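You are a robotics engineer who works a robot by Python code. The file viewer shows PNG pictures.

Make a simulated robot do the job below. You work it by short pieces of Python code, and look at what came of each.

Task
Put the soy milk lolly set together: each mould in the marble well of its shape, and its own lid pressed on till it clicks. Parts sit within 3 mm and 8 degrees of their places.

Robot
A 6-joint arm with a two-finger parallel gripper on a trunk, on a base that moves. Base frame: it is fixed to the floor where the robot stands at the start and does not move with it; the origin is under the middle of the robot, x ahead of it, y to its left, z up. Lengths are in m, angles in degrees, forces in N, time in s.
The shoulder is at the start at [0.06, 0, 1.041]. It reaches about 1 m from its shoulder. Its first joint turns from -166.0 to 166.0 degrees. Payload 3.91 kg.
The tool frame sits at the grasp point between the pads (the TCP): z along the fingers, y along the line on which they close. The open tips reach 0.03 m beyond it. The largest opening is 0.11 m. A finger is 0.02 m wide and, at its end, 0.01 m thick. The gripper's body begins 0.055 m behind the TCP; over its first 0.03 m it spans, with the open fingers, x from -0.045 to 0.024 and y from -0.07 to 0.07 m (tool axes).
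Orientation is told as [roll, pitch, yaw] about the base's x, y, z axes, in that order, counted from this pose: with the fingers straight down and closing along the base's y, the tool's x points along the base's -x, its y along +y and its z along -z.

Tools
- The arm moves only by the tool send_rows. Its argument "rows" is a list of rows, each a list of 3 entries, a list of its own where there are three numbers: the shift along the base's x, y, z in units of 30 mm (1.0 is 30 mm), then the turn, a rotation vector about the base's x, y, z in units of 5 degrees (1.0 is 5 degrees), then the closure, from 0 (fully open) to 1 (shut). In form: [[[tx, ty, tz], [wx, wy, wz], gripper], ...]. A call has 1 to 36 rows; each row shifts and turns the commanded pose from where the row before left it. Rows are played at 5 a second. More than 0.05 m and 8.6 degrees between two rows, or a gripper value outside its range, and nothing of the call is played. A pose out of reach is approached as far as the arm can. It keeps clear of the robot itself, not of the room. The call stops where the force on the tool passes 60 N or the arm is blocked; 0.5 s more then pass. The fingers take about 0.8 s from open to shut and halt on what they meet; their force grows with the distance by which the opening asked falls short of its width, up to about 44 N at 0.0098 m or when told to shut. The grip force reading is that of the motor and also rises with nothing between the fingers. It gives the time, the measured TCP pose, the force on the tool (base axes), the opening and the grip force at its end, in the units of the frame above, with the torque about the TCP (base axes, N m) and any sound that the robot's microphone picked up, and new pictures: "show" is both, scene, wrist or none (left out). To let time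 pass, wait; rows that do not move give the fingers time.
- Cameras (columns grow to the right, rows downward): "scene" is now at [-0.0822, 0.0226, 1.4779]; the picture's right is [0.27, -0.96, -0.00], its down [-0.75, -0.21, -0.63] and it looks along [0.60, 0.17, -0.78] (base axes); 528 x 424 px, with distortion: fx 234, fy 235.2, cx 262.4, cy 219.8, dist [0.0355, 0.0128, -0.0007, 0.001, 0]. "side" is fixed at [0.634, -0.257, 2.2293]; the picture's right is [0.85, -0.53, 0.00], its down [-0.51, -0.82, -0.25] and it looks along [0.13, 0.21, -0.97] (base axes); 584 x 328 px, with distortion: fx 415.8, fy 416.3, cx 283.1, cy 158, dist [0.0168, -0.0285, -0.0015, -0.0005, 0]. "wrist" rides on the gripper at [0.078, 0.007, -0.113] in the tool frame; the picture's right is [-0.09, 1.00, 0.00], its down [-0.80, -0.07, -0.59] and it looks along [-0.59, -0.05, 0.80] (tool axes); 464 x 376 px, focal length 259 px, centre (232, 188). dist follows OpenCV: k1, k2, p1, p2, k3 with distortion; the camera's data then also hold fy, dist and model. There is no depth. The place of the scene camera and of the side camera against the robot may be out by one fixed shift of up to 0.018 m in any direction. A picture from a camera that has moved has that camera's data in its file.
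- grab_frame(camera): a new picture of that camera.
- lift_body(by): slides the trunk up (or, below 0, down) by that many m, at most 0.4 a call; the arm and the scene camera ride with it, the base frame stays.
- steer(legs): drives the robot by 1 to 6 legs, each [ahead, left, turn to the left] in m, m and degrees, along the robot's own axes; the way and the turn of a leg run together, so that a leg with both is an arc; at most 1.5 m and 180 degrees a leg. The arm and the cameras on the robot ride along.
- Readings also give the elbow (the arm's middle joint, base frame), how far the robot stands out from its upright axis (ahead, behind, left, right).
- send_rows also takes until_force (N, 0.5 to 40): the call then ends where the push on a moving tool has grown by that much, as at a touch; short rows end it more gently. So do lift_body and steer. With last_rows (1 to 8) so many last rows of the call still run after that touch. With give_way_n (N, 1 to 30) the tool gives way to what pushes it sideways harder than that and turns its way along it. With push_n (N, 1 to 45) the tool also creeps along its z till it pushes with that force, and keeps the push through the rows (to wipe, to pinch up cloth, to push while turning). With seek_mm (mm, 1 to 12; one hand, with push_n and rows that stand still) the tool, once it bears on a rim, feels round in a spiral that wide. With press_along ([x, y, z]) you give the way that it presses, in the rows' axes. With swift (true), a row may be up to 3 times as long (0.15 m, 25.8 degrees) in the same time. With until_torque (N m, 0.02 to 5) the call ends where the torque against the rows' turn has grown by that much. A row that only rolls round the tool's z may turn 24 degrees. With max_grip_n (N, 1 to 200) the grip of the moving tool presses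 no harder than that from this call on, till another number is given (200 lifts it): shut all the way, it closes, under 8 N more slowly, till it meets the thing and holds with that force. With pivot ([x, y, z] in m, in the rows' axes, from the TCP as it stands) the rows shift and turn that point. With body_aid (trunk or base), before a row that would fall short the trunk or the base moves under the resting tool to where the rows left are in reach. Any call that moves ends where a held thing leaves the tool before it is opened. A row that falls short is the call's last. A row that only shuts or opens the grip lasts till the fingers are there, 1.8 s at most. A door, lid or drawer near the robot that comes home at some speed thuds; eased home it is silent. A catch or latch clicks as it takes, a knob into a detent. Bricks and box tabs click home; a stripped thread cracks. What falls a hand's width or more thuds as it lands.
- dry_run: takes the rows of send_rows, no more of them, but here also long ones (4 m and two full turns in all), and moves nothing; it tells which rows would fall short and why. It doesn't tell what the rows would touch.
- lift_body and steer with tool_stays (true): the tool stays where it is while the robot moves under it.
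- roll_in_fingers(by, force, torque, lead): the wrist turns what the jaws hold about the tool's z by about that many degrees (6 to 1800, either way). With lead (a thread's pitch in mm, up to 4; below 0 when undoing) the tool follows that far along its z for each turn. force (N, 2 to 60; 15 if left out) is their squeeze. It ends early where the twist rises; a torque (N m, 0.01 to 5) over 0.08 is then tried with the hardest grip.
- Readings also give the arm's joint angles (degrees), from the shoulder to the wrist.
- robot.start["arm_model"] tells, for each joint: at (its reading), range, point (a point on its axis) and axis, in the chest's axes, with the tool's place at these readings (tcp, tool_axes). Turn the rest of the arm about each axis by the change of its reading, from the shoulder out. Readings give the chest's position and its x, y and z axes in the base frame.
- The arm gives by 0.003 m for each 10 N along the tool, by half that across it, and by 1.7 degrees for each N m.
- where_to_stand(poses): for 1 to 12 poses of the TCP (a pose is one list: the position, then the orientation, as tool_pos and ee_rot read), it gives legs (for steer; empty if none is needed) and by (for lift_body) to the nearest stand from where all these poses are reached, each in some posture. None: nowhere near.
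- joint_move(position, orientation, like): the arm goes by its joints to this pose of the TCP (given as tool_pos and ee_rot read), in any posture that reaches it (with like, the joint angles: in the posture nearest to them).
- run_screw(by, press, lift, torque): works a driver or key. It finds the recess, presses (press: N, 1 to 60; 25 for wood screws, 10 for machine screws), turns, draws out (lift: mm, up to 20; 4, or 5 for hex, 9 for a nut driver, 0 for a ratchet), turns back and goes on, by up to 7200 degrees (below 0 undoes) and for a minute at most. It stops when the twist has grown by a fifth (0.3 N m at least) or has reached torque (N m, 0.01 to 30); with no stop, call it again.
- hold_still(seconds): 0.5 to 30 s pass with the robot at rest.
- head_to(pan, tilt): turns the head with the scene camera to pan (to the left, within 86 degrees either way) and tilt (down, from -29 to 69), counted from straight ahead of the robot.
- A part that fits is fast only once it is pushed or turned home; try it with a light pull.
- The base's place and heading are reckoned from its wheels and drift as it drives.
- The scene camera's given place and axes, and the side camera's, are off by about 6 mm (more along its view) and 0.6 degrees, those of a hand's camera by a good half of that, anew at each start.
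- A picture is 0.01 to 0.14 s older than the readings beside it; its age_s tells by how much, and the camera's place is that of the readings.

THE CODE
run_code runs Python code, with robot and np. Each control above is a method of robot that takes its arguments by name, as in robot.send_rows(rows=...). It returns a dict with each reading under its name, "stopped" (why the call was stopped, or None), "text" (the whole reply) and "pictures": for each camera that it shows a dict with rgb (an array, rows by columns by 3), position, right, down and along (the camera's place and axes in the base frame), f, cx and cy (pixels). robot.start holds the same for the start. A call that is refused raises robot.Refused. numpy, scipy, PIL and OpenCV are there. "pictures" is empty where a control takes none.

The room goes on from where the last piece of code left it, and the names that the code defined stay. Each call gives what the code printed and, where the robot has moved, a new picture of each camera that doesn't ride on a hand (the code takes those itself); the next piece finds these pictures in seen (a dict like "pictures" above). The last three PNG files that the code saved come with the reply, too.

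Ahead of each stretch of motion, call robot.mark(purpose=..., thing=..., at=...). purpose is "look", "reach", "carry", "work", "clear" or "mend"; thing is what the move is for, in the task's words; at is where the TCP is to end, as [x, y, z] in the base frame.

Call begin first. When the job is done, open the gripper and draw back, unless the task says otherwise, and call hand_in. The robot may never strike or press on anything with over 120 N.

Request:
begin()

```text
The code runs in /workdir/runs/start0.
time: 0.0
tool_pos: [0.2225, -0.4179, 0.9977]
ee_rot: [0.1, 0.0, 0.1]
ft_force: [0.3, 0.2, 1.8]
wrist_torque: [0.01, 0.01, 0.0]
gripper_width: 0.1098
gripper_force: 0.0
joint angles: [60.3, 29.3, 0.0, 93.4, 0.0, 57.3, -60.3]
elbow: [0.1414, -0.1463, 1.4406]
trunk travel left (down, up): [-0.456, 0.084]
robot x, y, heading: [0.0012, 0.001, 0.3]
stands out: [0.334, 0.28, 0.28, 0.489]
chest position: [-0.0, -0.0014, 1.0416]
chest axes: [[1.0, 0.0, -0.0001], [0.0, 1.0, 0.0013], [0.0001, -0.0013, 1.0]]
head pan, tilt: [15.7, 51.1]
at 0 s; pictures: scene, side
```

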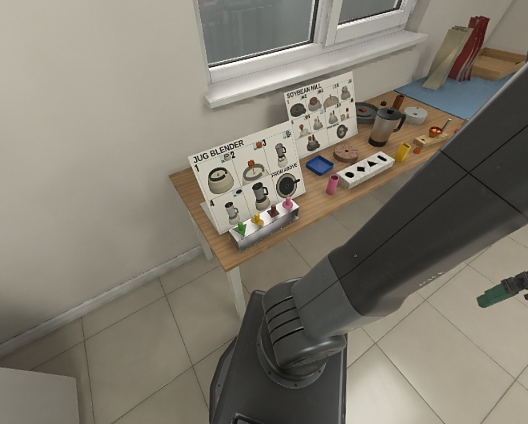

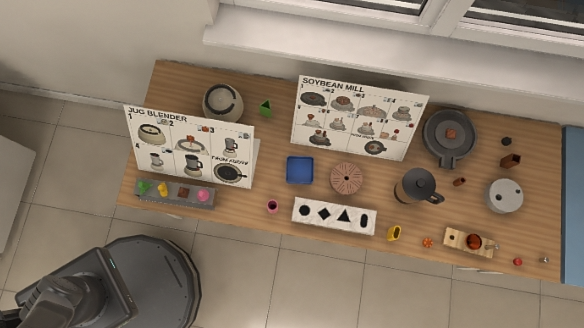

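```python
from PIL import Image
import cv2
print(robot.start.keys())
print(robot.start['text'])
print(robot.start['arm_model'])
P=robot.start['pictures']
for k,p in P.items():
    print(k,{a:b for a,b in p.items() if a!='rgb'})
def crop(p,box,s,name):
    im=Image.fromarray(p['rgb'] if isinstance(p,dict) else p).crop(box)
    im=im.resize((im.width*s,im.height*s),Image.LANCZOS); im.save(name)
crop(P['side'],(110,60,350,260),5,'a.png')
crop(P['side'],(330,90,570,290),5,'b.png')
crop(P['scene'],(200,70,470,260),5,'c.png')
```

```text
dict_keys(['stopped', 'text', 'time', 'tool_pos', 'ee_rot', 'ft_force', 'wrist_torque', 'gripper_width', 'gripper_force', 'joint angles', 'elbow', 'trunk travel left (down, up)', 'robot x, y, heading', 'stands out', 'chest position', 'chest axes', 'head pan, tilt', 'pictures', 'arm_model'])
time: 0.0
tool_pos: [0.2225, -0.4179, 0.9977]
ee_rot: [0.1, 0.0, 0.1]
ft_force: [0.3, 0.2, 1.8]
wrist_torque: [0.01, 0.01, 0.0]
gripper_width: 0.1098
gripper_force: 0.0
joint angles: [60.3, 29.3, 0.0, 93.4, 0.0, 57.3, -60.3]
elbow: [0.1414, -0.1463, 1.4406]
trunk travel left (down, up): [-0.456, 0.084]
robot x, y, heading: [0.0012, 0.001, 0.3]
stands out: [0.334, 0.28, 0.28, 0.489]
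chest position: [-0.0, -0.0014, 1.0416]
chest axes: [[1.0, 0.0, -0.0001], [0.0, 1.0, 0.0013], [0.0001, -0.0013, 1.0]]
head pan, tilt: [15.7, 51.1]
{'at': [60.33, 29.32, 0.0, 93.36, -0.01, 57.3, -60.32], 'range': [[-164.0, 164.0], [-84.0, 118.0], [0.0, 0.0], [2.0, 152.0], [-164.0, 164.0], [-115.0, 115.0], [-172.0, 172.0]], 'point': [[0.0599, 0.0011, -0.1799], [0.0598, 0.0014, 0.0001], [0.0911, -0.0534, 0.1127], [0.1425, -0.1432, 0.3997], [0.1771, -0.2041, 0.2955], [0.2226, -0.4156, 0.1636], [0.2226, -0.4157, 0.0936]], 'axis': [[0.0001, -0.0013, -1.0], [0.8688, 0.4951, -0.0005], [0.0, 0.0, 0.0], [0.8688, 0.4951, -0.0005], [0.4168, -0.732, -0.5389], [0.8688, 0.4952, -0.0007], [0.0002, -0.0017, -1.0]], 'slides': [False, False, False, False, False, False, False], 'tcp': [0.2226, -0.4159, -0.0414], 'tool_axes': [[-1.0, -0.0001, -0.0002], [-0.0001, 1.0, -0.0017], [0.0002, -0.0017, -1.0]]}
scene {'position': array([-0.0822,  0.0226,  1.4779]), 'right': array([ 0.2707, -0.9627, -0.0013]), 'down': array([-0.7491, -0.2098, -0.6284]), 'along': array([ 0.6046,  0.171 , -0.7779]), 'f': 234.0, 'cx': 262.4, 'cy': 219.8, 'fy': 235.2, 'dist': array([ 0.0355,  0.0128, -0.0007,  0.001 ,  0.    ]), 'model': 'radial', 'age_s': 0.028}
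wrist {'position': array([ 0.1439, -0.4142,  1.1123]), 'right': array([0.0888, 0.996 , 0.0021]), 'down': array([ 0.8009, -0.0727,  0.5944]), 'along': array([ 0.5922, -0.0511, -0.8041]), 'f': 258.6, 'cx': 232.0, 'cy': 188.0, 'age_s': 0.016}
side {'position': array([ 0.634 , -0.257 ,  2.2293]), 'right': array([ 0.8473, -0.5312,  0.    ]), 'down': array([-0.5149, -0.8213, -0.2458]), 'along': array([ 0.1306,  0.2083, -0.9693]), 'f': 415.8, 'cx': 283.1, 'cy': 158.0, 'fy': 416.3, 'dist': array([ 0.0168, -0.0285, -0.0015, -0.0005,  0.    ]), 'model': 'radial', 'age_s': 0.113}
at 0 s; pictures: a.png, b.png, c.png
```

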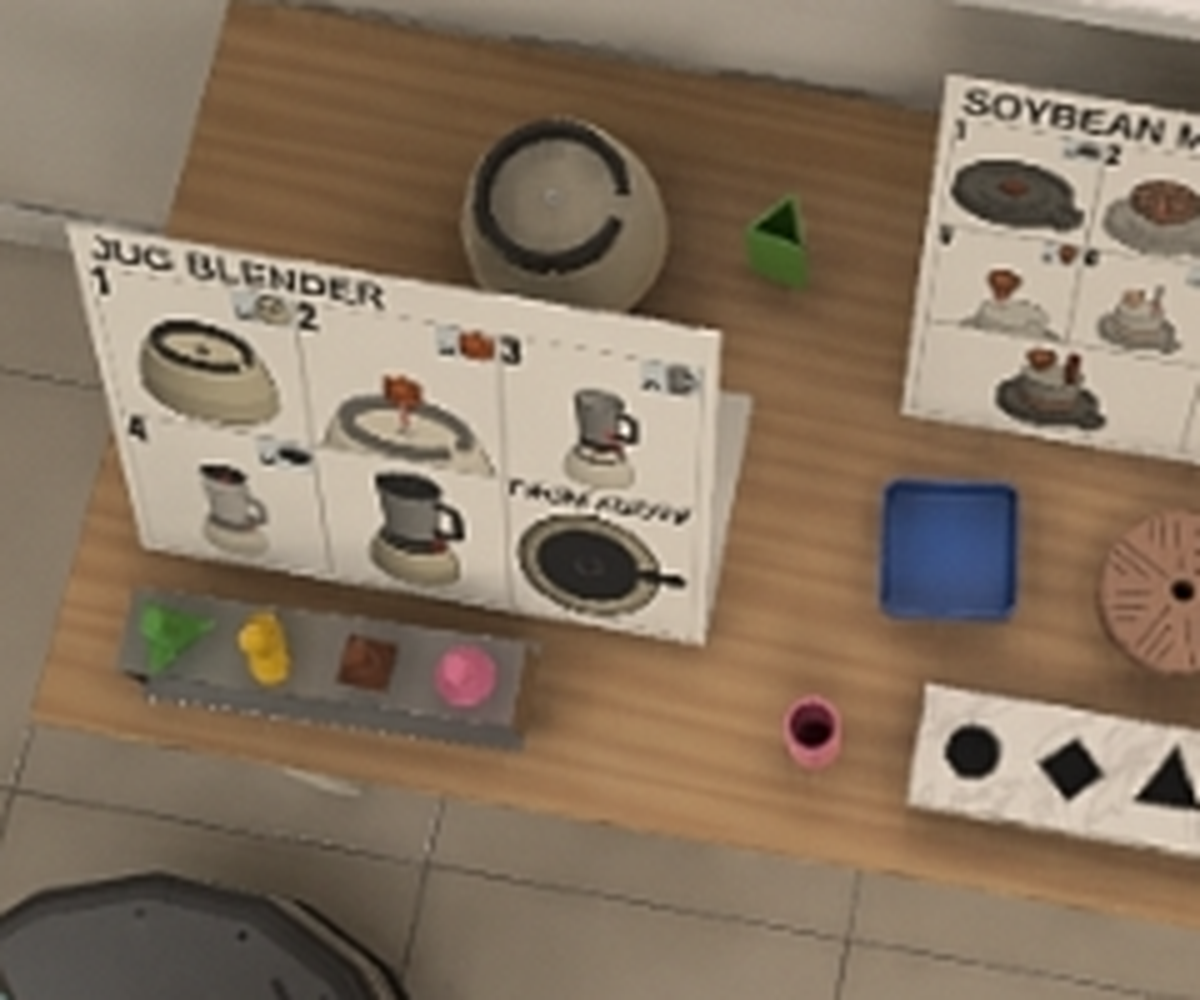

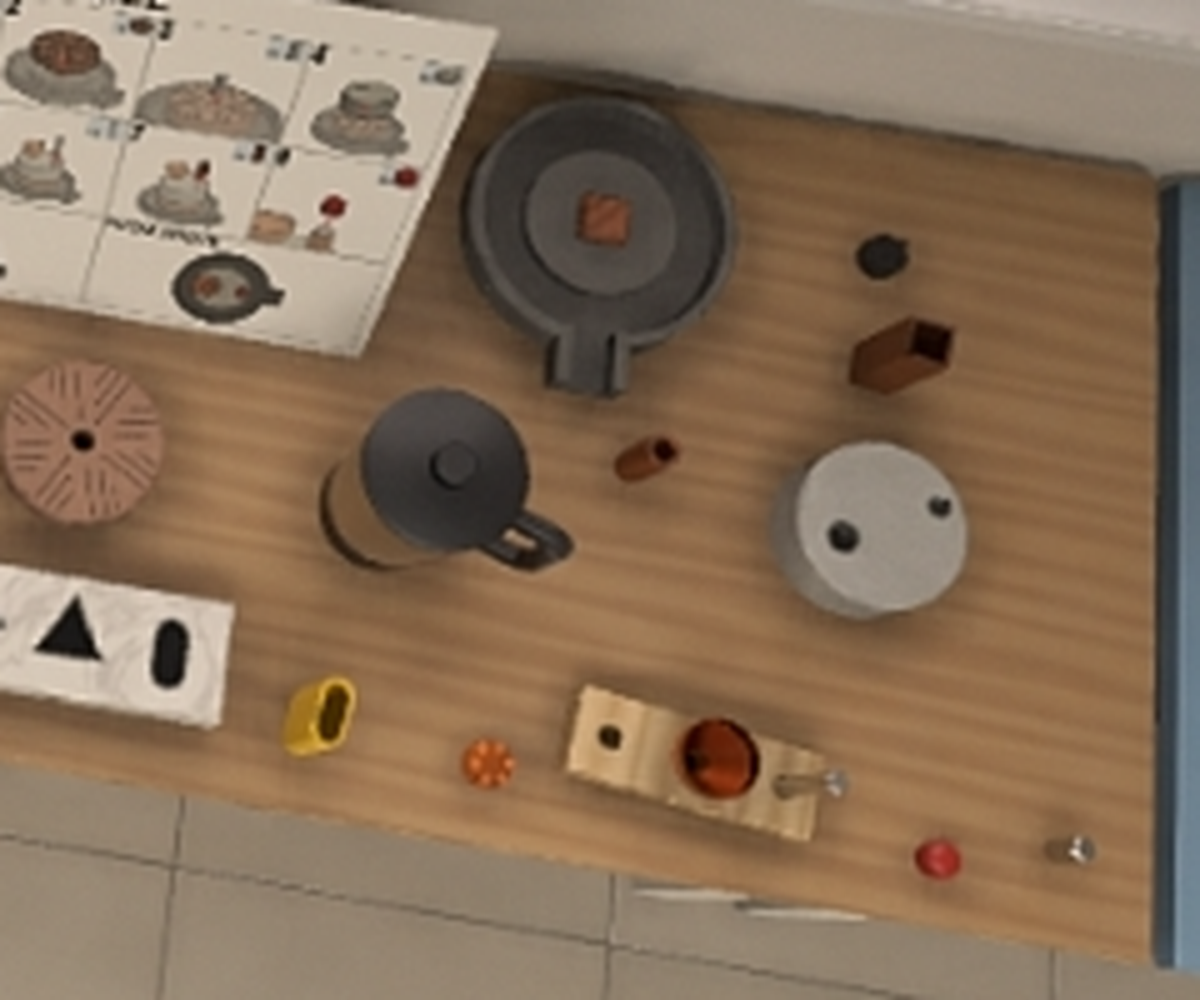

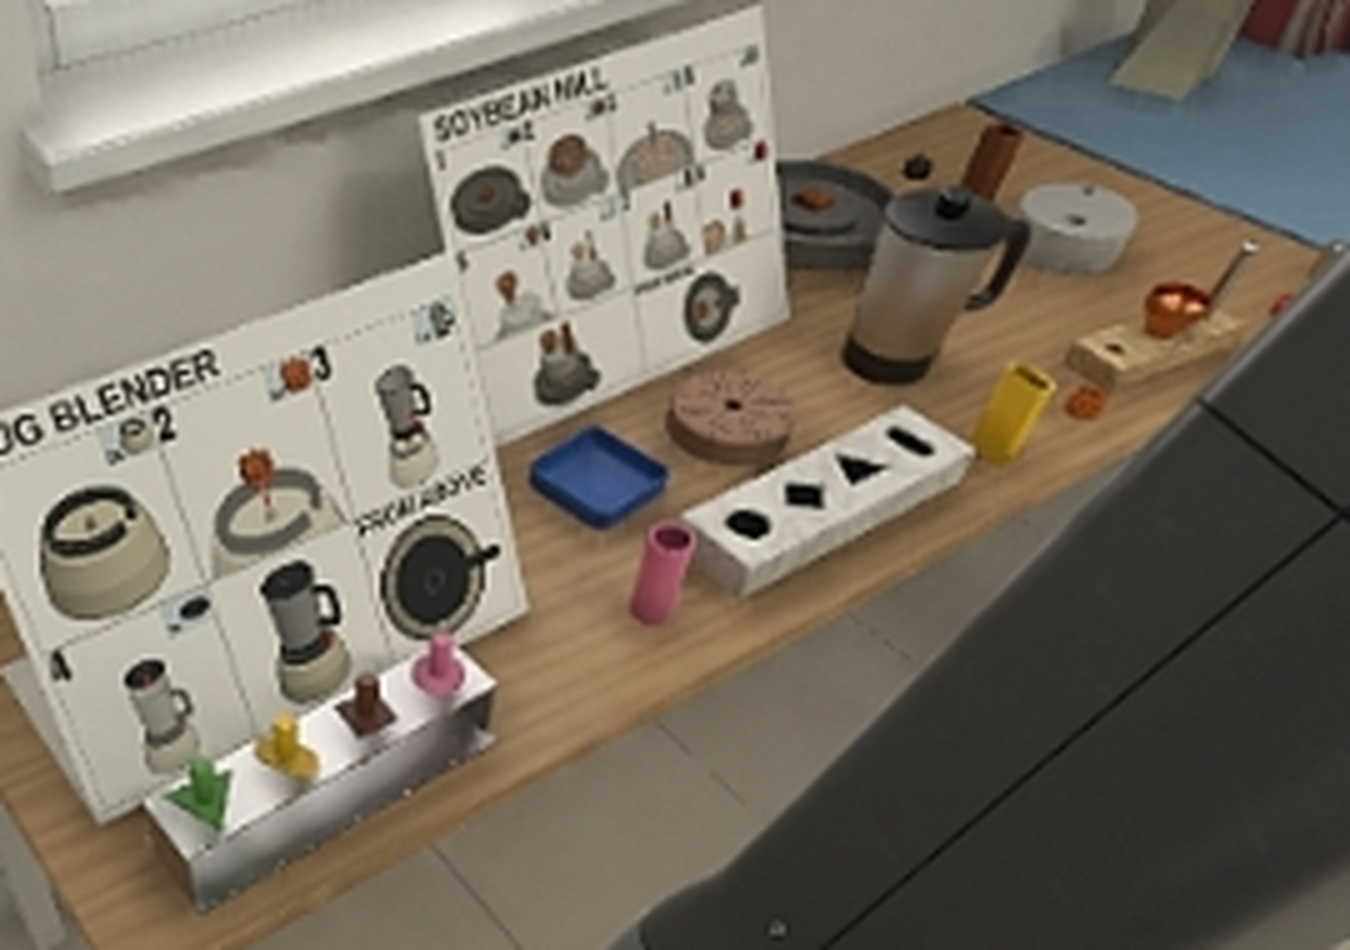

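```python
def Kd(p):
    K=np.array([[p['f'],0,p['cx']],[0,p.get('fy',p['f']),p['cy']],[0,0,1.]])
    return K,np.array(p.get('dist',np.zeros(5)),float)
def Rc(p): return np.array([p['right'],p['down'],p['along']],float)
def ray(p,uv):
    K,d=Kd(p)
    n=cv2.undistortPoints(np.array([[uv]],float),K,d)[0,0]
    v=Rc(p).T@np.array([n[0],n[1],1]); return np.array(p['position'],float),v/np.linalg.norm(v)
def onz(p,uv,z):
    o,v=ray(p,uv); return o+v*(z-o[2])/v[2]
def proj(p,X):
    K,d=Kd(p); X=np.atleast_2d(np.array(X,float))
    Y=(X-np.array(p['position']))@Rc(p).T
    return cv2.projectPoints(Y,np.zeros(3),np.zeros(3),K,d)[0][:,0]
def tri(obs):
    A=np.zeros((3,3));b=np.zeros(3);rs=[]
    for p,uv in obs:
        o,v=ray(p,uv);M=np.eye(3)-np.outer(v,v);A+=M;b+=M@o;rs.append((o,M))
    X=np.linalg.solve(A,b)
    return X,[round(float(np.linalg.norm(M@(X-o))),4) for o,M in rs]
np.set_printoptions(precision=4,suppress=True)
def un(box,s,uv): return (box[0]+(uv[0]+.5)/s-.5, box[1]+(uv[1]+.5)/s-.5)
A=lambda *uv:(P['side'],un((110,60),5,uv)); B=lambda *uv:(P['side'],un((330,90),5,uv)); C=lambda *uv:(P['scene'],un((200,70),5,uv))
pts={'wround':[A(972,751),C(747,523)],'wsq':[A(1071,768),C(805,494)],'wtri':[B(71,636),C(857,470)],'woval':[B(170,653),C(909,440)],
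'pinktop':[A(812,724),C(672,539)],'yeltop':[B(335,711),C(1032,377)],'browntop':[B(931,342),C(1005,131)],
'blkFL':[A(907,803),C(745,568)],'blkBL':[A(927,684),C(680,516)],'blkBR':[B(236,604),C(903,404)],'blkFR':[B(219,725),C(975,452)],
'lidpinktop':[A(456,666),C(441,638)],'lidbrowntop':[A(355,651),C(367,680)],'lidyeltop':[A(252,637),C(284,721)],'lidgreentop':[A(154,619),C(201,763)],
'cardJ_BR':[A(704,644),C(528,609)],'cardJ_TR':[A(720,331),C(467,251)],'cardJ_BL':[A(143,546),C(100,822)],
'cardS_TL':[A(947,75),C(418,116)],'cardS_TR':[B(498,29),C(762,5)],'cardS_BR':[B(358,355),C(790,316)],'jugknob':[B(455,464),C(954,195)],'tableBR':[B(1150,168),C(966,101)],
'rackFR':[A(513,726),C(497,683)],'rackFL':[A(120,671),C(190,853)]}
for k,v in pts.items(): print(k,*tri(v))
print(tri([A(32,722),(P['scene'],(226,270))]))
print(tri([(P['side'],(156,60)),(P['scene'],(168,176))]))
print(tri([A(68,224),(P['scene'],(188,156))]))
Image.fromarray(P['wrist']['rgb']).save('a.png')
crop(P['side'],(0,0,584,328),2,'b.png')
crop(P['scene'],(0,0,528,424),2,'c.png')
```

```text
wround [ 0.7928 -0.1338  0.7967] [0.0097, 0.0097]
wsq [ 0.844  -0.1803  0.7984] [0.0094, 0.0094]
wtri [ 0.8964 -0.2264  0.7943] [0.01, 0.01]
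woval [ 0.9467 -0.2712  0.7991] [0.0109, 0.0109]
pinktop [ 0.7064 -0.0662  0.8361] [0.008, 0.008]
yeltop [ 1.0081 -0.3606  0.8405] [0.0098, 0.0098]
browntop [ 1.5011 -0.371   0.8439] [0.0137, 0.0137]
blkFL [ 0.7366 -0.1379  0.7935] [0.0118, 0.0118]
blkBL [ 0.7916 -0.0775  0.7931] [0.0098, 0.0098]
blkBR [ 1.0045 -0.2676  0.7983] [0.0111, 0.0111]
blkFR [ 0.9481 -0.3291  0.7957] [0.0107, 0.0107]
lidpinktop [0.5239 0.0897 0.8588] [0.0078, 0.0078]
lidbrowntop [0.4713 0.1336 0.8569] [0.0065, 0.0065]
lidyeltop [0.4175 0.1787 0.8581] [0.0072, 0.0072]
lidgreentop [0.3675 0.2232 0.858 ] [0.0061, 0.0061]
cardJ_BR [0.6747 0.0349 0.7605] [0.009, 0.009]
cardJ_TR [0.775  0.1409 1.0166] [0.0028, 0.0028]
cardJ_BL [0.3659 0.31   0.7591] [0.0066, 0.0066]
cardS_TL [0.986  0.2193 1.014 ] [0.0103, 0.0103]
cardS_TR [ 1.2929 -0.0573  1.0175] [0.0112, 0.0112]
cardS_BR [ 1.191  -0.1675  0.7667] [0.011, 0.011]
jugknob [ 1.1396 -0.2653  0.9308] [0.0126, 0.0126]
tableBR [ 1.7687 -0.3672  0.7697] [0.0079, 0.0079]
rackFR [0.5333 0.0442 0.8134] [0.0079, 0.0079]
rackFL [0.323  0.2185 0.8156] [0.0066, 0.0066]
(array([0.2388, 0.2383, 0.7498]), [0.0044, 0.0044])
(array([0.6204, 0.6717, 0.7432]), [0.0099, 0.0099])
(array([0.4659, 0.4207, 1.0134]), [0.0064, 0.0064])
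at 0 s; pictures: a.png, b.png, c.png
```

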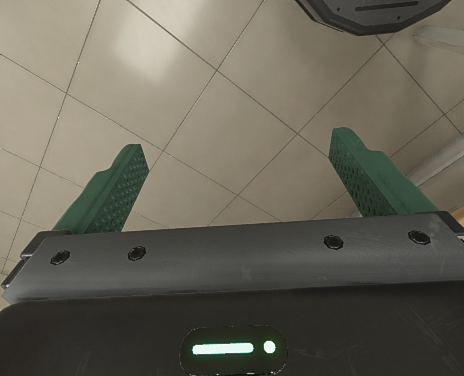

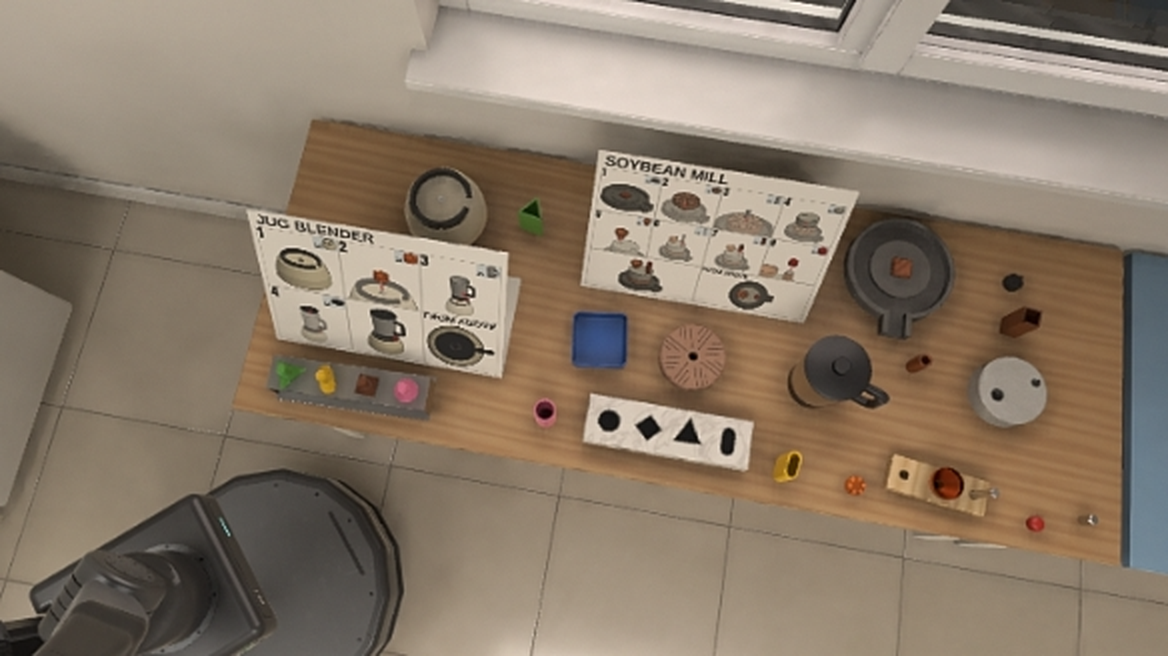

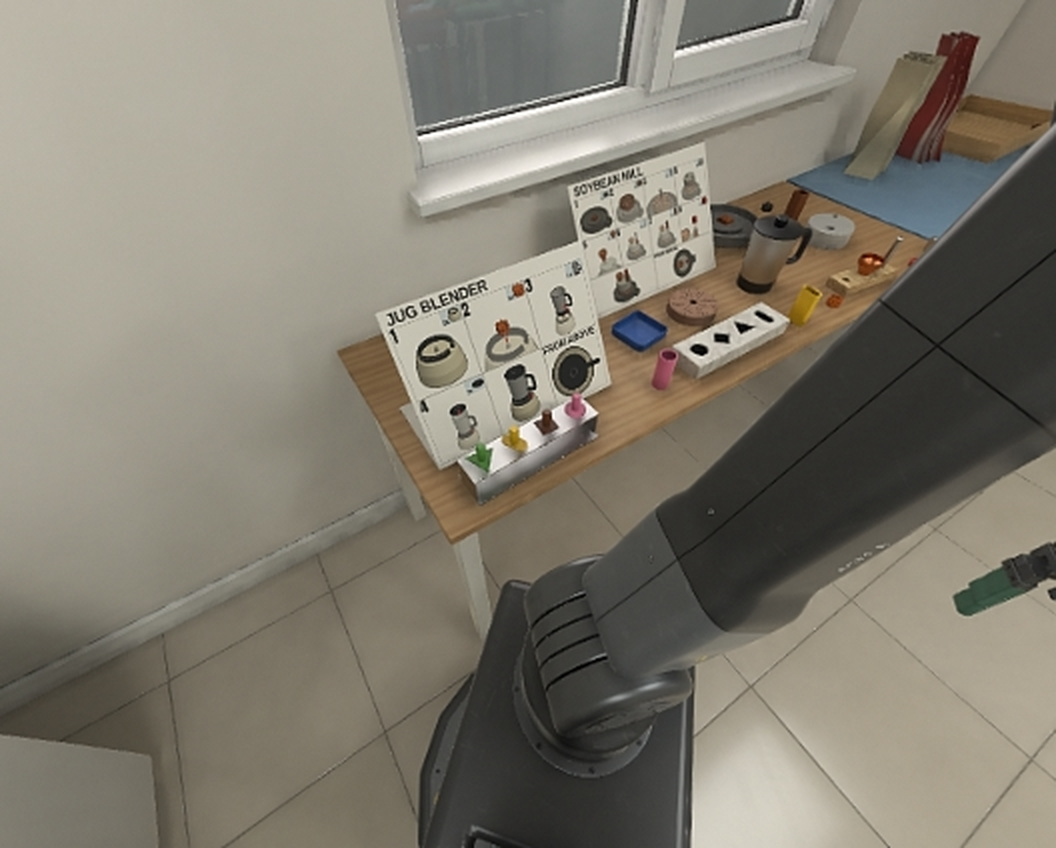

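```python
TH=np.radians(-41.6); U=np.array([np.cos(TH),np.sin(TH),0]); V=np.array([-np.sin(TH),np.cos(TH),0]); Z=np.array([0,0,1.])
def T(u,v,z): return U*u+V*v+Z*z
def uvz(X): X=np.array(X); return np.array([X@U,X@V,X[2]])
def ortho(p,u0,u1,v0,v1,z,res,name=None,grid=0.05):
    us=np.arange(u0,u1,res); vs=np.arange(v1,v0,-res)
    uu,vv=np.meshgrid(us,vs); X=uu[...,None]*U+vv[...,None]*V+z*Z
    m=proj(p,X.reshape(-1,3)).reshape(len(vs),len(us),2).astype(np.float32)
    im=cv2.remap(p['rgb'],m[...,0],m[...,1],cv2.INTER_CUBIC)
    if grid:
        for g in np.arange(np.ceil(u0/grid)*grid,u1,grid):
            x=int(round((g-u0)/res)); cv2.line(im,(x,0),(x,8),(255,255,0),1); cv2.putText(im,'%.2f'%g,(x-15,22),0,.4,(255,255,0),1)
        for g in np.arange(np.ceil(v0/grid)*grid,v1,grid):
            y=int(round((v1-g)/res)); cv2.line(im,(0,y),(8,y),(255,255,0),1); cv2.putText(im,'%.2f'%g,(10,y+4),0,.4,(255,255,0),1)
    if name: Image.fromarray(im).save(name)
    return im
ortho(P['side'],0,0.8,0.3,1.0,0.835,0.0007,'a.png');ortho(P['side'],0.75,1.6,0.3,1.0,0.835,0.0007,'b.png')
ortho(P['side'],0.6,1.0,0.35,0.5,0.796,0.0003,'c.png')
for k,v in pts.items(): print(k,uvz(tri(v)[0]), uvz(onz(*v[0],tri(v)[0][2])))
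g=onz(*A(779,228),0.84); print('green',g,uvz(g))
print('sill',uvz(tri([(P['side'],(203,41)),(P['scene'],(209,104))])[0]))
b=tri(pts['browntop'])[0]
print(robot.where_to_stand(poses=[[b[0],b[1],0.83,0,0,20],[b[0],b[1],1.05,0,0,20]])['text'])
```

```text
wround [0.6817 0.4263 0.7967] [0.6861 0.4176 0.7967]
wsq [0.7509 0.4255 0.7984] [0.755  0.417  0.7984]
wtri [0.8206 0.4258 0.7943] [0.8248 0.4167 0.7943]
woval [0.888  0.4258 0.7991] [0.8924 0.4158 0.7991]
pinktop [0.5722 0.4195 0.8361] [0.5761 0.4125 0.8361]
yeltop [0.9933 0.3997 0.8405] [0.997  0.3906 0.8405]
browntop [1.3688 0.7192 0.8439] [1.3743 0.7066 0.8439]
blkFL [0.6423 0.3859 0.7935] [0.6477 0.3754 0.7935]
blkBL [0.6434 0.4676 0.7931] [0.6482 0.4589 0.7931]
blkBR [0.9288 0.4668 0.7983] [0.9334 0.4567 0.7983]
blkFR [0.9275 0.3833 0.7957] [0.9316 0.3735 0.7957]
lidpinktop [0.3322 0.415  0.8588] [0.337  0.4085 0.8588]
lidbrowntop [0.2638 0.4128 0.8569] [0.268  0.4075 0.8569]
lidyeltop [0.1935 0.4109 0.8581] [0.1985 0.4052 0.8581]
lidgreentop [0.1266 0.4109 0.858 ] [0.1311 0.4063 0.858 ]
cardJ_BR [0.4814 0.474  0.7605] [0.4863 0.4663 0.7605]
cardJ_TR [0.486  0.6199 1.0166] [0.4878 0.6175 1.0166]
cardJ_BL [0.0678 0.4748 0.7591] [0.073  0.4699 0.7591]
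cardS_TL [0.5917 0.8187 1.014 ] [0.5985 0.8099 1.014 ]
cardS_TR [1.0049 0.8156 1.0175] [1.0103 0.8054 1.0175]
cardS_BR [1.0018 0.6655 0.7667] [1.0068 0.6556 0.7667]
jugknob [1.0283 0.5583 0.9308] [1.0337 0.5468 0.9308]
tableBR [1.5664 0.8997 0.7697] [1.5695 0.8924 0.7697]
rackFR [0.3695 0.3872 0.8134] [0.3739 0.3805 0.8134]
rackFL [0.0965 0.3778 0.8156] [0.1013 0.3728 0.8156]
green [0.8707 0.239  0.84  ] [0.4924 0.7568 0.84  ]
sill [0.2671 0.8776 1.0244]
legs: [[0.9, -0.525, 0.0]]
by: 0.0
at 0 s; pictures: scene, side, a.png, b.png, c.png
```

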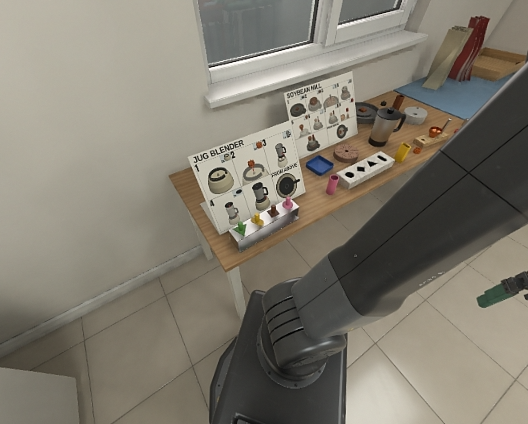

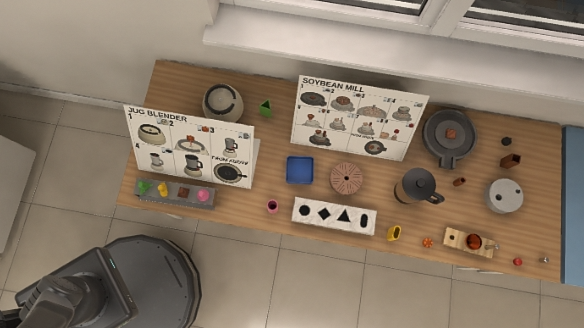

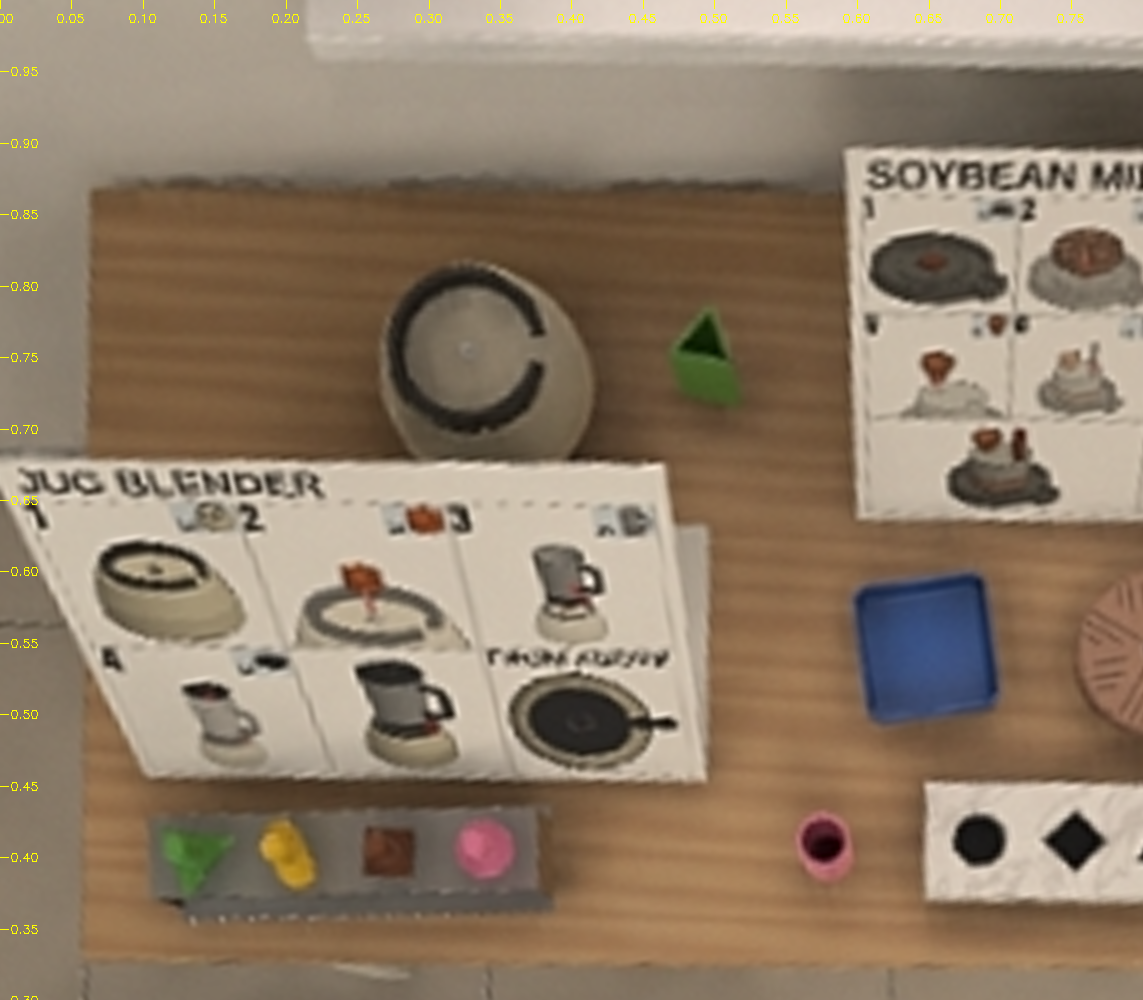

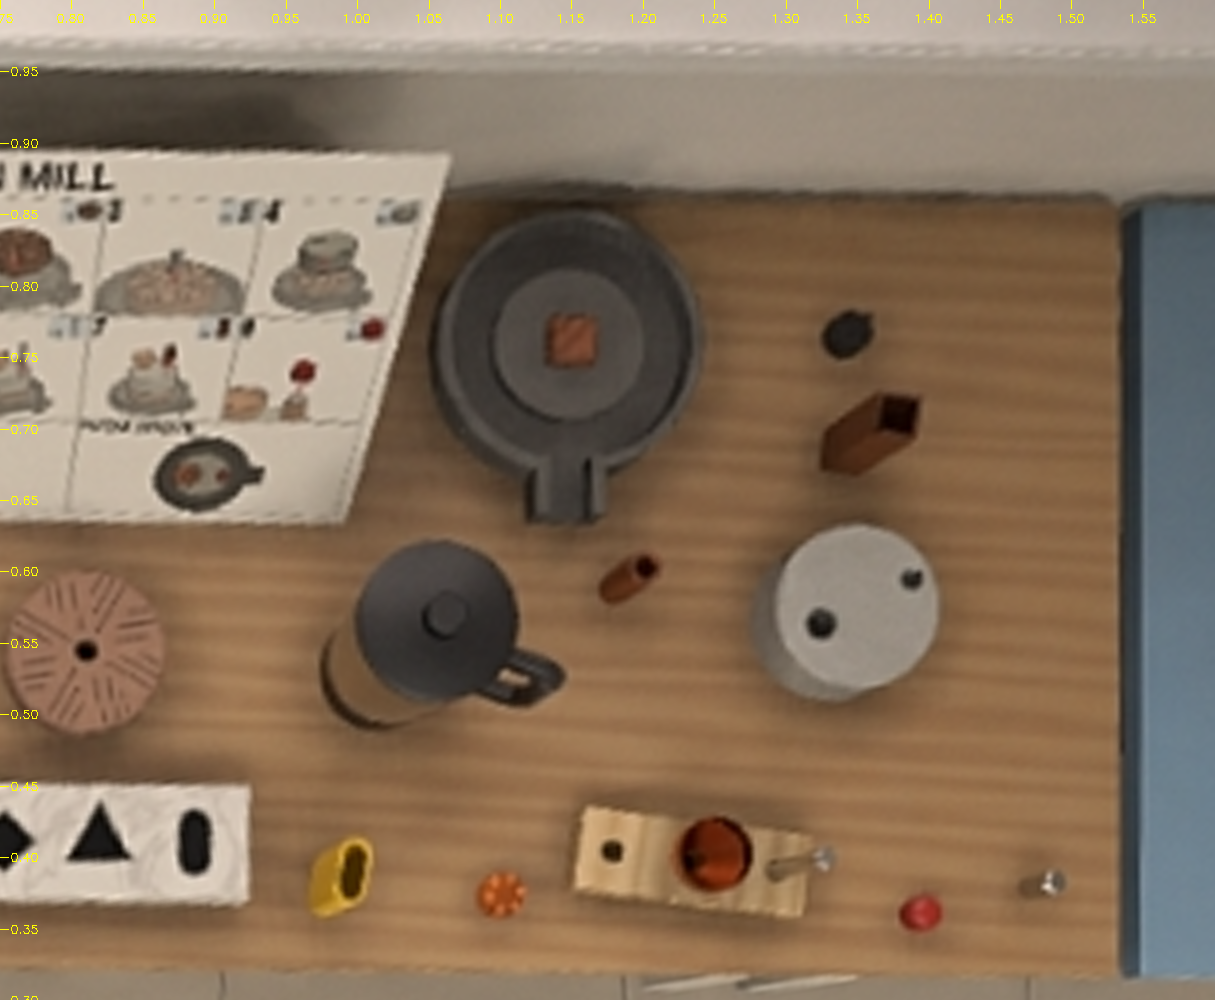

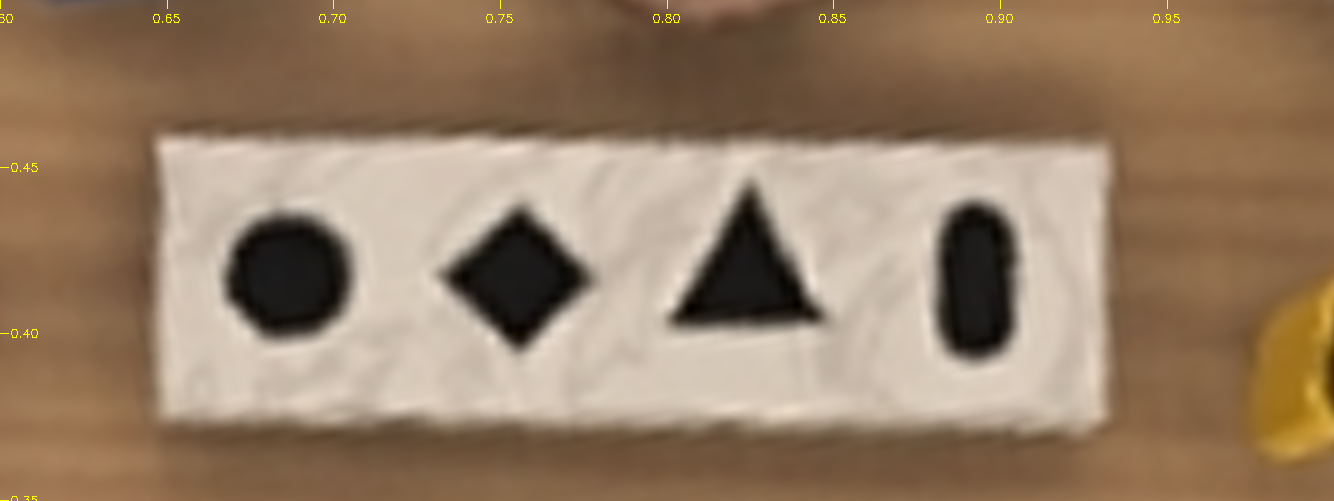

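```python
robot.mark(purpose='look',thing='way along the table to the square mould',at=list(robot.start['tool_pos']))
r=robot.head_to(pan=-25,tilt=42)
print(r['text'])
p=r['pictures']['scene']; S1=p
im=cv2.resize(p['rgb'],None,fx=2,fy=2,interpolation=cv2.INTER_CUBIC)
for u in np.arange(0.4,2.3,0.3):
    for v in [-0.6,-0.3,0,0.3]:
        x,y=proj(p,T(u,v,0))[0]*2
        cv2.circle(im,(int(x),int(y)),3,(255,0,0),-1); cv2.putText(im,'%.1f,%.1f'%(u,v),(int(x)+3,int(y)),0,.35,(255,255,0),1)
Image.fromarray(im).save('a.png')
```

```text
time: 1.5
tool_pos: [0.2223, -0.4179, 0.9976]
ee_rot: [0.1, 0.0, 0.1]
ft_force: [0.0, 0.3, -0.1]
wrist_torque: [0.0, 0.03, 0.04]
gripper_width: 0.1098
gripper_force: 0.1
joint angles: [60.4, 29.3, 0.0, 93.3, 0.0, 57.3, -60.4]
elbow: [0.1414, -0.1463, 1.4406]
trunk travel left (down, up): [-0.456, 0.084]
robot x, y, heading: [0.0012, 0.001, 0.3]
stands out: [0.334, 0.28, 0.28, 0.489]
chest position: [-0.0, -0.0014, 1.0416]
chest axes: [[1.0, 0.0, -0.0001], [0.0, 1.0, 0.0013], [0.0001, -0.0013, 1.0]]
head pan, tilt: [-24.9, 42.1]
at 1 s; pictures: scene, side, a.png
```

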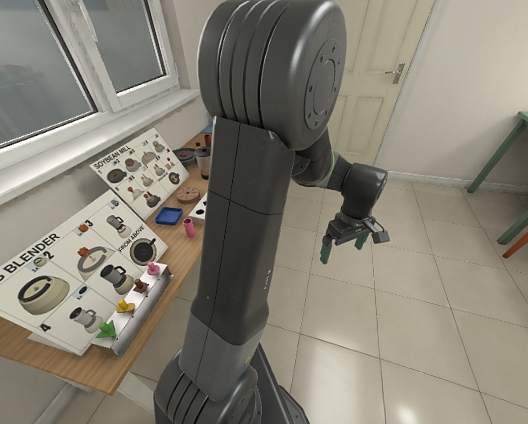

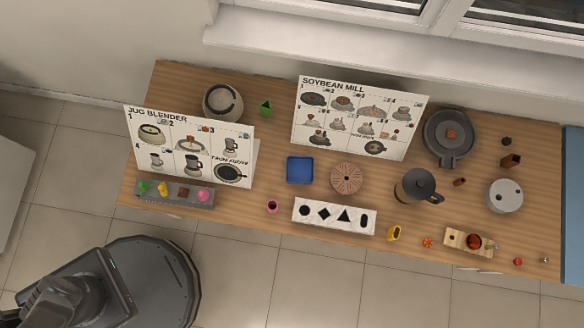

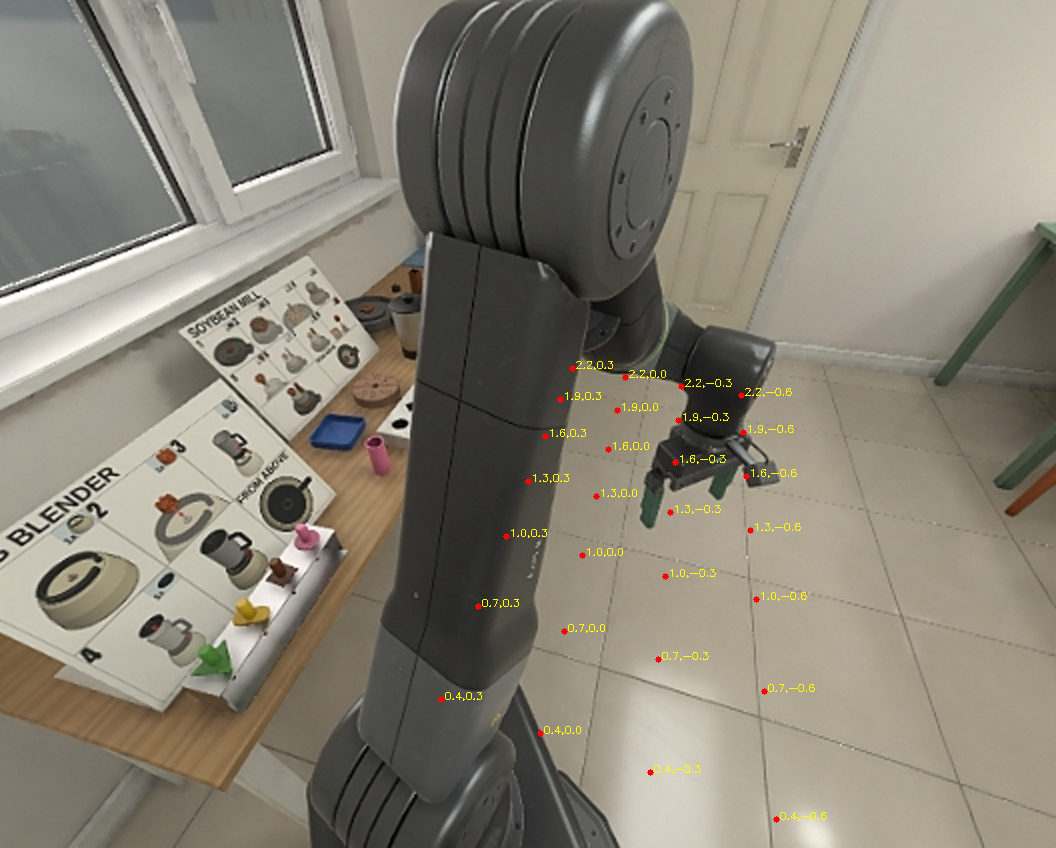

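```python
print('chest corner',uvz(tri([(P['side'],(97,248)),(P['scene'],(255,291))])[0]))
def drive_to(u,v,r):
    x,y,h=r['robot x, y, heading']; d=T(u,v,0)[:2]-np.array([x,y]); h=np.radians(h)
    return robot.steer(legs=[[float(d[0]*np.cos(h)+d[1]*np.sin(h)),float(-d[0]*np.sin(h)+d[1]*np.cos(h)),0]])
robot.mark(purpose='reach',thing='square mould',at=[float(x) for x in T(1.372,0.712,0.835)])
r=drive_to(1.12,0.03,r)
print(r['text'])
r=robot.head_to(pan=35,tilt=48)
S2=r['pictures']['scene']
crop(S2,(100,60,420,300),4,'a.png')
```

```text
chest corner [0.0439 0.1815 0.8591]
time: 7.3
tool_pos: [1.0825, -1.1395, 0.998]
ee_rot: [0.1, 0.0, 0.5]
ft_force: [0.0, 0.3, 0.9]
wrist_torque: [0.03, 0.0, 0.01]
gripper_width: 0.1098
gripper_force: 0.2
joint angles: [60.3, 29.3, 0.0, 93.4, 0.0, 57.3, -60.3]
elbow: [1.0039, -0.8692, 1.439]
trunk travel left (down, up): [-0.456, 0.084]
robot x, y, heading: [0.8592, -0.7271, 0.5]
stands out: [0.334, 0.28, 0.28, 0.488]
chest position: [0.8563, -0.7237, 1.0407]
chest axes: [[1.0, 0.0079, 0.0001], [-0.0079, 1.0, 0.0011], [-0.0001, -0.0011, 1.0]]
head pan, tilt: [-24.9, 42.1]
at 9 s; pictures: scene, side, a.png
```

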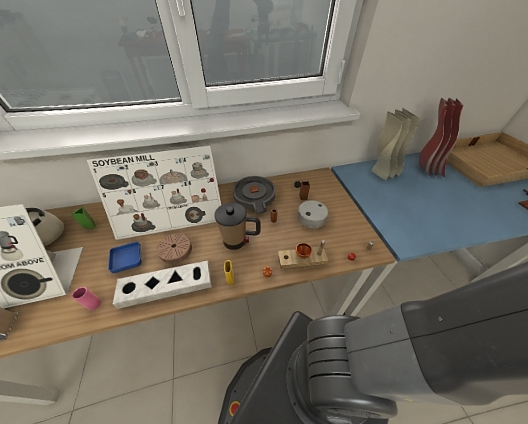

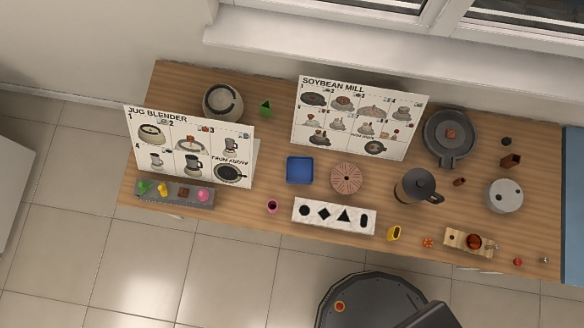

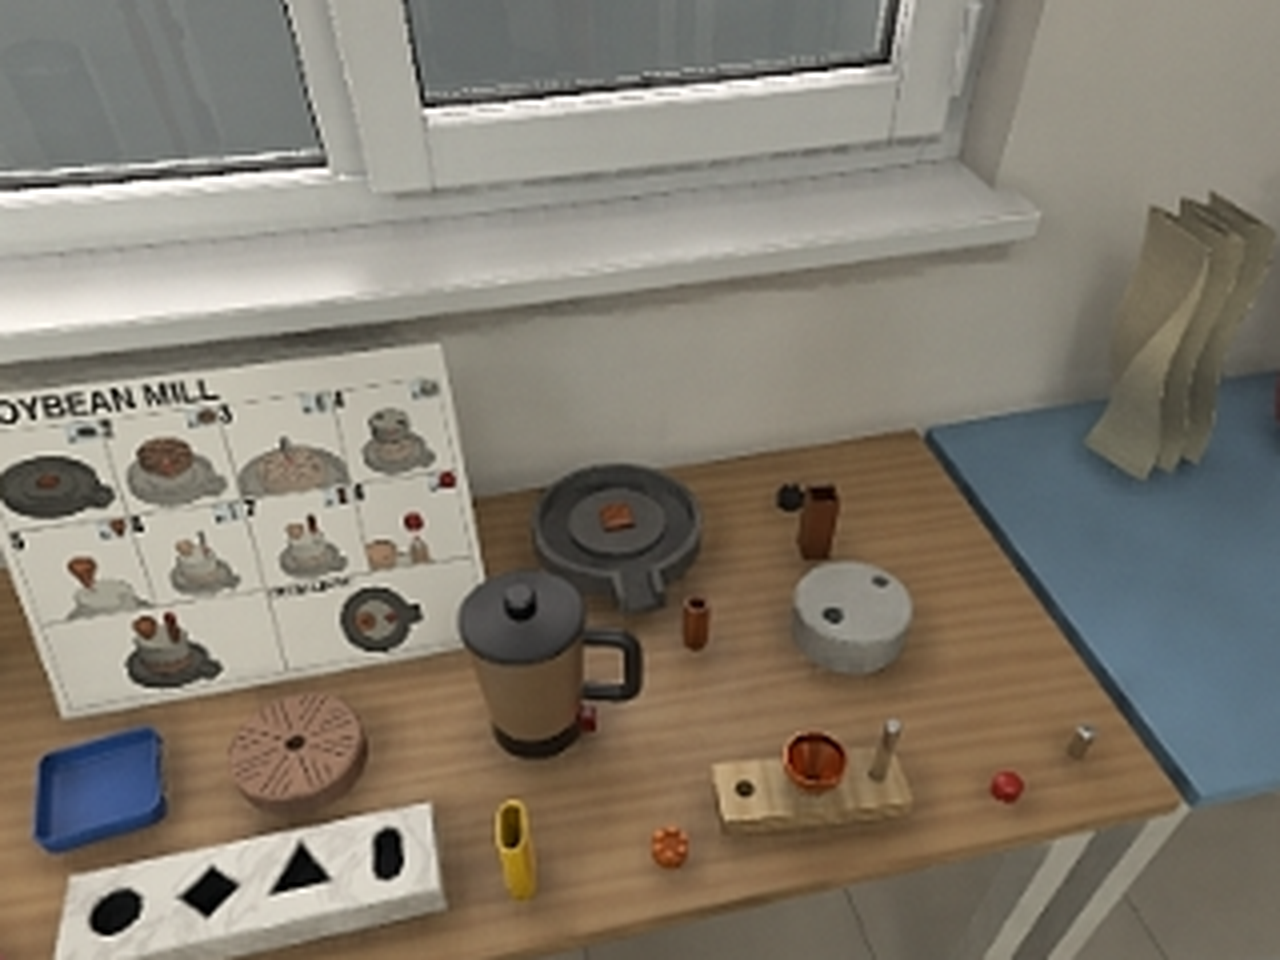

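```python
from scipy.spatial.transform import Rotation as Rot
from scipy.ndimage import gaussian_filter1d
D=lambda *uv:(S2,un((100,60),4,uv))
for k,uv in dict(browntop=(821,492),wround=(116,911),wsq=(209,890),woval=(387,853),yeltop=(512,823),jugknob=(519,597)).items():
    print(k,uvz(tri([D(*uv),pts[k][1]])[0]),tri([D(*uv),pts[k][1]])[1],uvz(tri([D(*uv),pts[k][0]])[0]))
R0=np.diag([-1.,1,-1])
def Re(e): return Rot.from_euler('xyz',e,degrees=True)
def Rtool(r): return Re(r['ee_rot']).as_matrix()@R0
last=r; G=0.0
def gw(w): return float(np.clip(1-w/0.11,0,1))
def yawof(psi): return psi+np.degrees(TH)
def plan(wps,step=0.04,rstep=7.5,blend=0.02,ramp=3,start=None,rp=(0,0)):
    # wps: (pos, yaw or None, closure or None); rounded corners, eased ends
    s=start or last
    Q=[np.r_[s['tool_pos'],s['ee_rot'],G]]
    for pos,yaw,g in wps:
        Q.append(np.r_[pos,rp[0],rp[1],Q[-1][5] if yaw is None else yaw,Q[-1][6] if g is None else g])
    Q=np.array(Q,float); d=np.diff(Q,axis=0)
    L=np.maximum(np.maximum(np.linalg.norm(d[:,:3],axis=1)/step,np.linalg.norm(d[:,3:6],axis=1)/rstep),1e-3)
    c=np.r_[0,np.cumsum(L)]; N=2001; t=np.linspace(0,c[-1],N)
    F=np.stack([np.interp(t,c,Q[:,i]) for i in range(7)],1)
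    if len(wps)>1 and blend:
        sg=min(blend/step/(t[1]-t[0]),400); pad=N-1
        E=np.r_[2*F[0]-F[pad:0:-1],F,2*F[-1]-F[-2:-pad-2:-1]]
        F=gaussian_filter1d(E,sg,axis=0)[pad:pad+N]
    n=1
    while True:
        w=np.minimum(1,np.minimum(np.arange(1,n+1),np.arange(n,0,-1))/ramp)
        if w.sum()>=c[-1]: break
        n+=1
    ts=np.r_[0,np.cumsum(w)]/w.sum()*c[-1]
    W=np.stack([np.interp(ts,t,F[:,i]) for i in range(7)],1)
    rows=[]
    for a,b in zip(W[:-1],W[1:]):
        rv=(Re(b[3:6])*Re(a[3:6]).inv()).as_rotvec(degrees=True)
        rows.append([[float(x) for x in (b[:3]-a[:3])/0.03],[float(x) for x in rv/5],float(np.clip(b[6],0,1))])
    return rows
def brief(r):
    print('t',r['time'],'pos',r['tool_pos'],'uvz',uvz(r['tool_pos']),'rot',r['ee_rot'],'F',r['ft_force'],'M',r['wrist_torque'],'w',r['gripper_width'],'gf',r['gripper_force'],'stopped',r['stopped'])
    std=('time','tool_pos','ee_rot','ft_force:','wrist_torque','gripper_','joint angles','elbow','trunk','robot x','stands','chest','head')
    for l in r['text'].split('\n'):
        if not l.startswith(std): print('   >',l)
def send(rows,**k):
    global last,G
    r=robot.send_rows(rows=rows,**k); last=r; G=rows[-1][2]; brief(r); return r
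def still(g,n=1): return [[[0,0,0],[0,0,0],float(g)] for _ in range(n)]
W={}
def snap(name,s=3,fn='w.png'):
    r=robot.grab_frame(camera='wrist'); p=dict(r['pictures']['wrist'])
    p['tcp']=np.array(last['tool_pos']); p['rot']=np.array(last['ee_rot']); p['w']=last['gripper_width']; W[name]=p
    if fn:
        im=Image.fromarray(p['rgb'][:250]); im.resize((im.width*s,im.height*s),Image.LANCZOS).save(fn)
    return p
rows=plan([(T(1.55,0.25,1.03),yawof(60),None),(T(1.372,0.62,1.0),yawof(85),gw(0.07)),(T(1.372,0.70,0.96),yawof(85),None)],step=0.045,blend=0.06)
print(len(rows)); print(robot.dry_run(rows=rows)['text'])
```

```text
browntop [1.3709 0.7361 0.8417] [0.0005, 0.0005] [1.3523 0.6937 0.8806]
wround [0.6833 0.4358 0.7906] [0.0033, 0.0033] [0.6888 0.4195 0.8054]
wsq [0.7527 0.4351 0.793 ] [0.0025, 0.0025] [0.7571 0.4184 0.81  ]
woval [0.891  0.4367 0.7927] [0.0031, 0.0031] [0.8927 0.4159 0.8159]
yeltop [0.9963 0.4111 0.8363] [0.0005, 0.0005] [0.9941 0.3896 0.8656]
jugknob [1.0321 0.5726 0.9252] [0.0028, 0.0028] [1.0299 0.543  0.9494]
22
every row is in reach
at 9 s; pictures: scene, side
```

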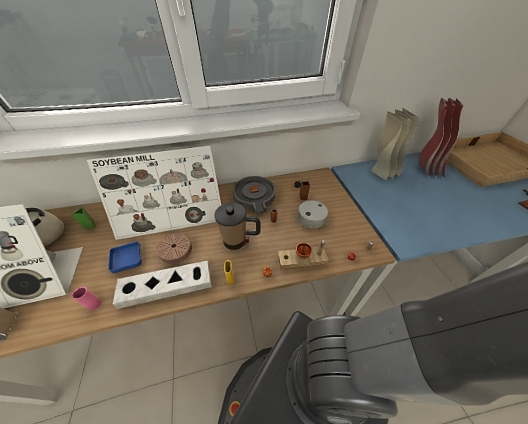

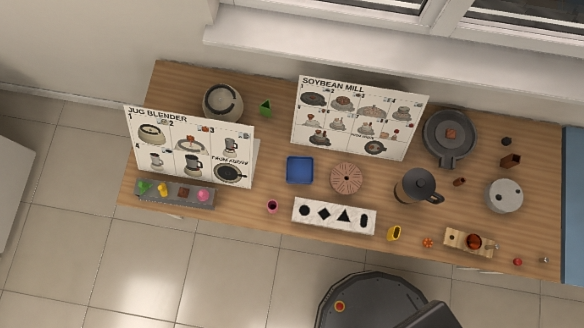

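```python
robot.mark(purpose='reach',thing='square mould',at=[float(x) for x in T(1.372,0.72,0.835)])
rows=plan([(T(1.55,0.25,1.02),yawof(60),None),(T(1.385,0.63,0.99),yawof(83),gw(0.07)),(T(1.372,0.715,0.95),yawof(85),None)],step=0.045,blend=0.06)
r=send(rows); p=snap('b1')
print({k:v for k,v in p.items() if k!='rgb'})
```

```text
t 13.8 pos [1.5021, -0.3752, 0.9497] uvz [1.3724 0.7167 0.9497] rot [0.2, 0.0, 43.3] F [-0.7, 0.7, 0.0] M [0.02, -0.04, -0.02] w 0.0716 gf 0.1 stopped None
   > joints allow a turn about the tool's z of: [180.0, -160.0]
{'position': array([ 1.4402, -0.4258,  1.0637]), 'right': array([-0.6198,  0.7848,  0.0024]), 'down': array([0.6329, 0.498 , 0.5928]), 'along': array([ 0.464 ,  0.3689, -0.8054]), 'f': 258.6, 'cx': 232.0, 'cy': 188.0, 'age_s': 0.033, 'tcp': array([ 1.5021, -0.3752,  0.9497]), 'rot': array([ 0.2,  0. , 43.3]), 'w': 0.0716}
at 14 s; pictures: scene, side, w.png
```

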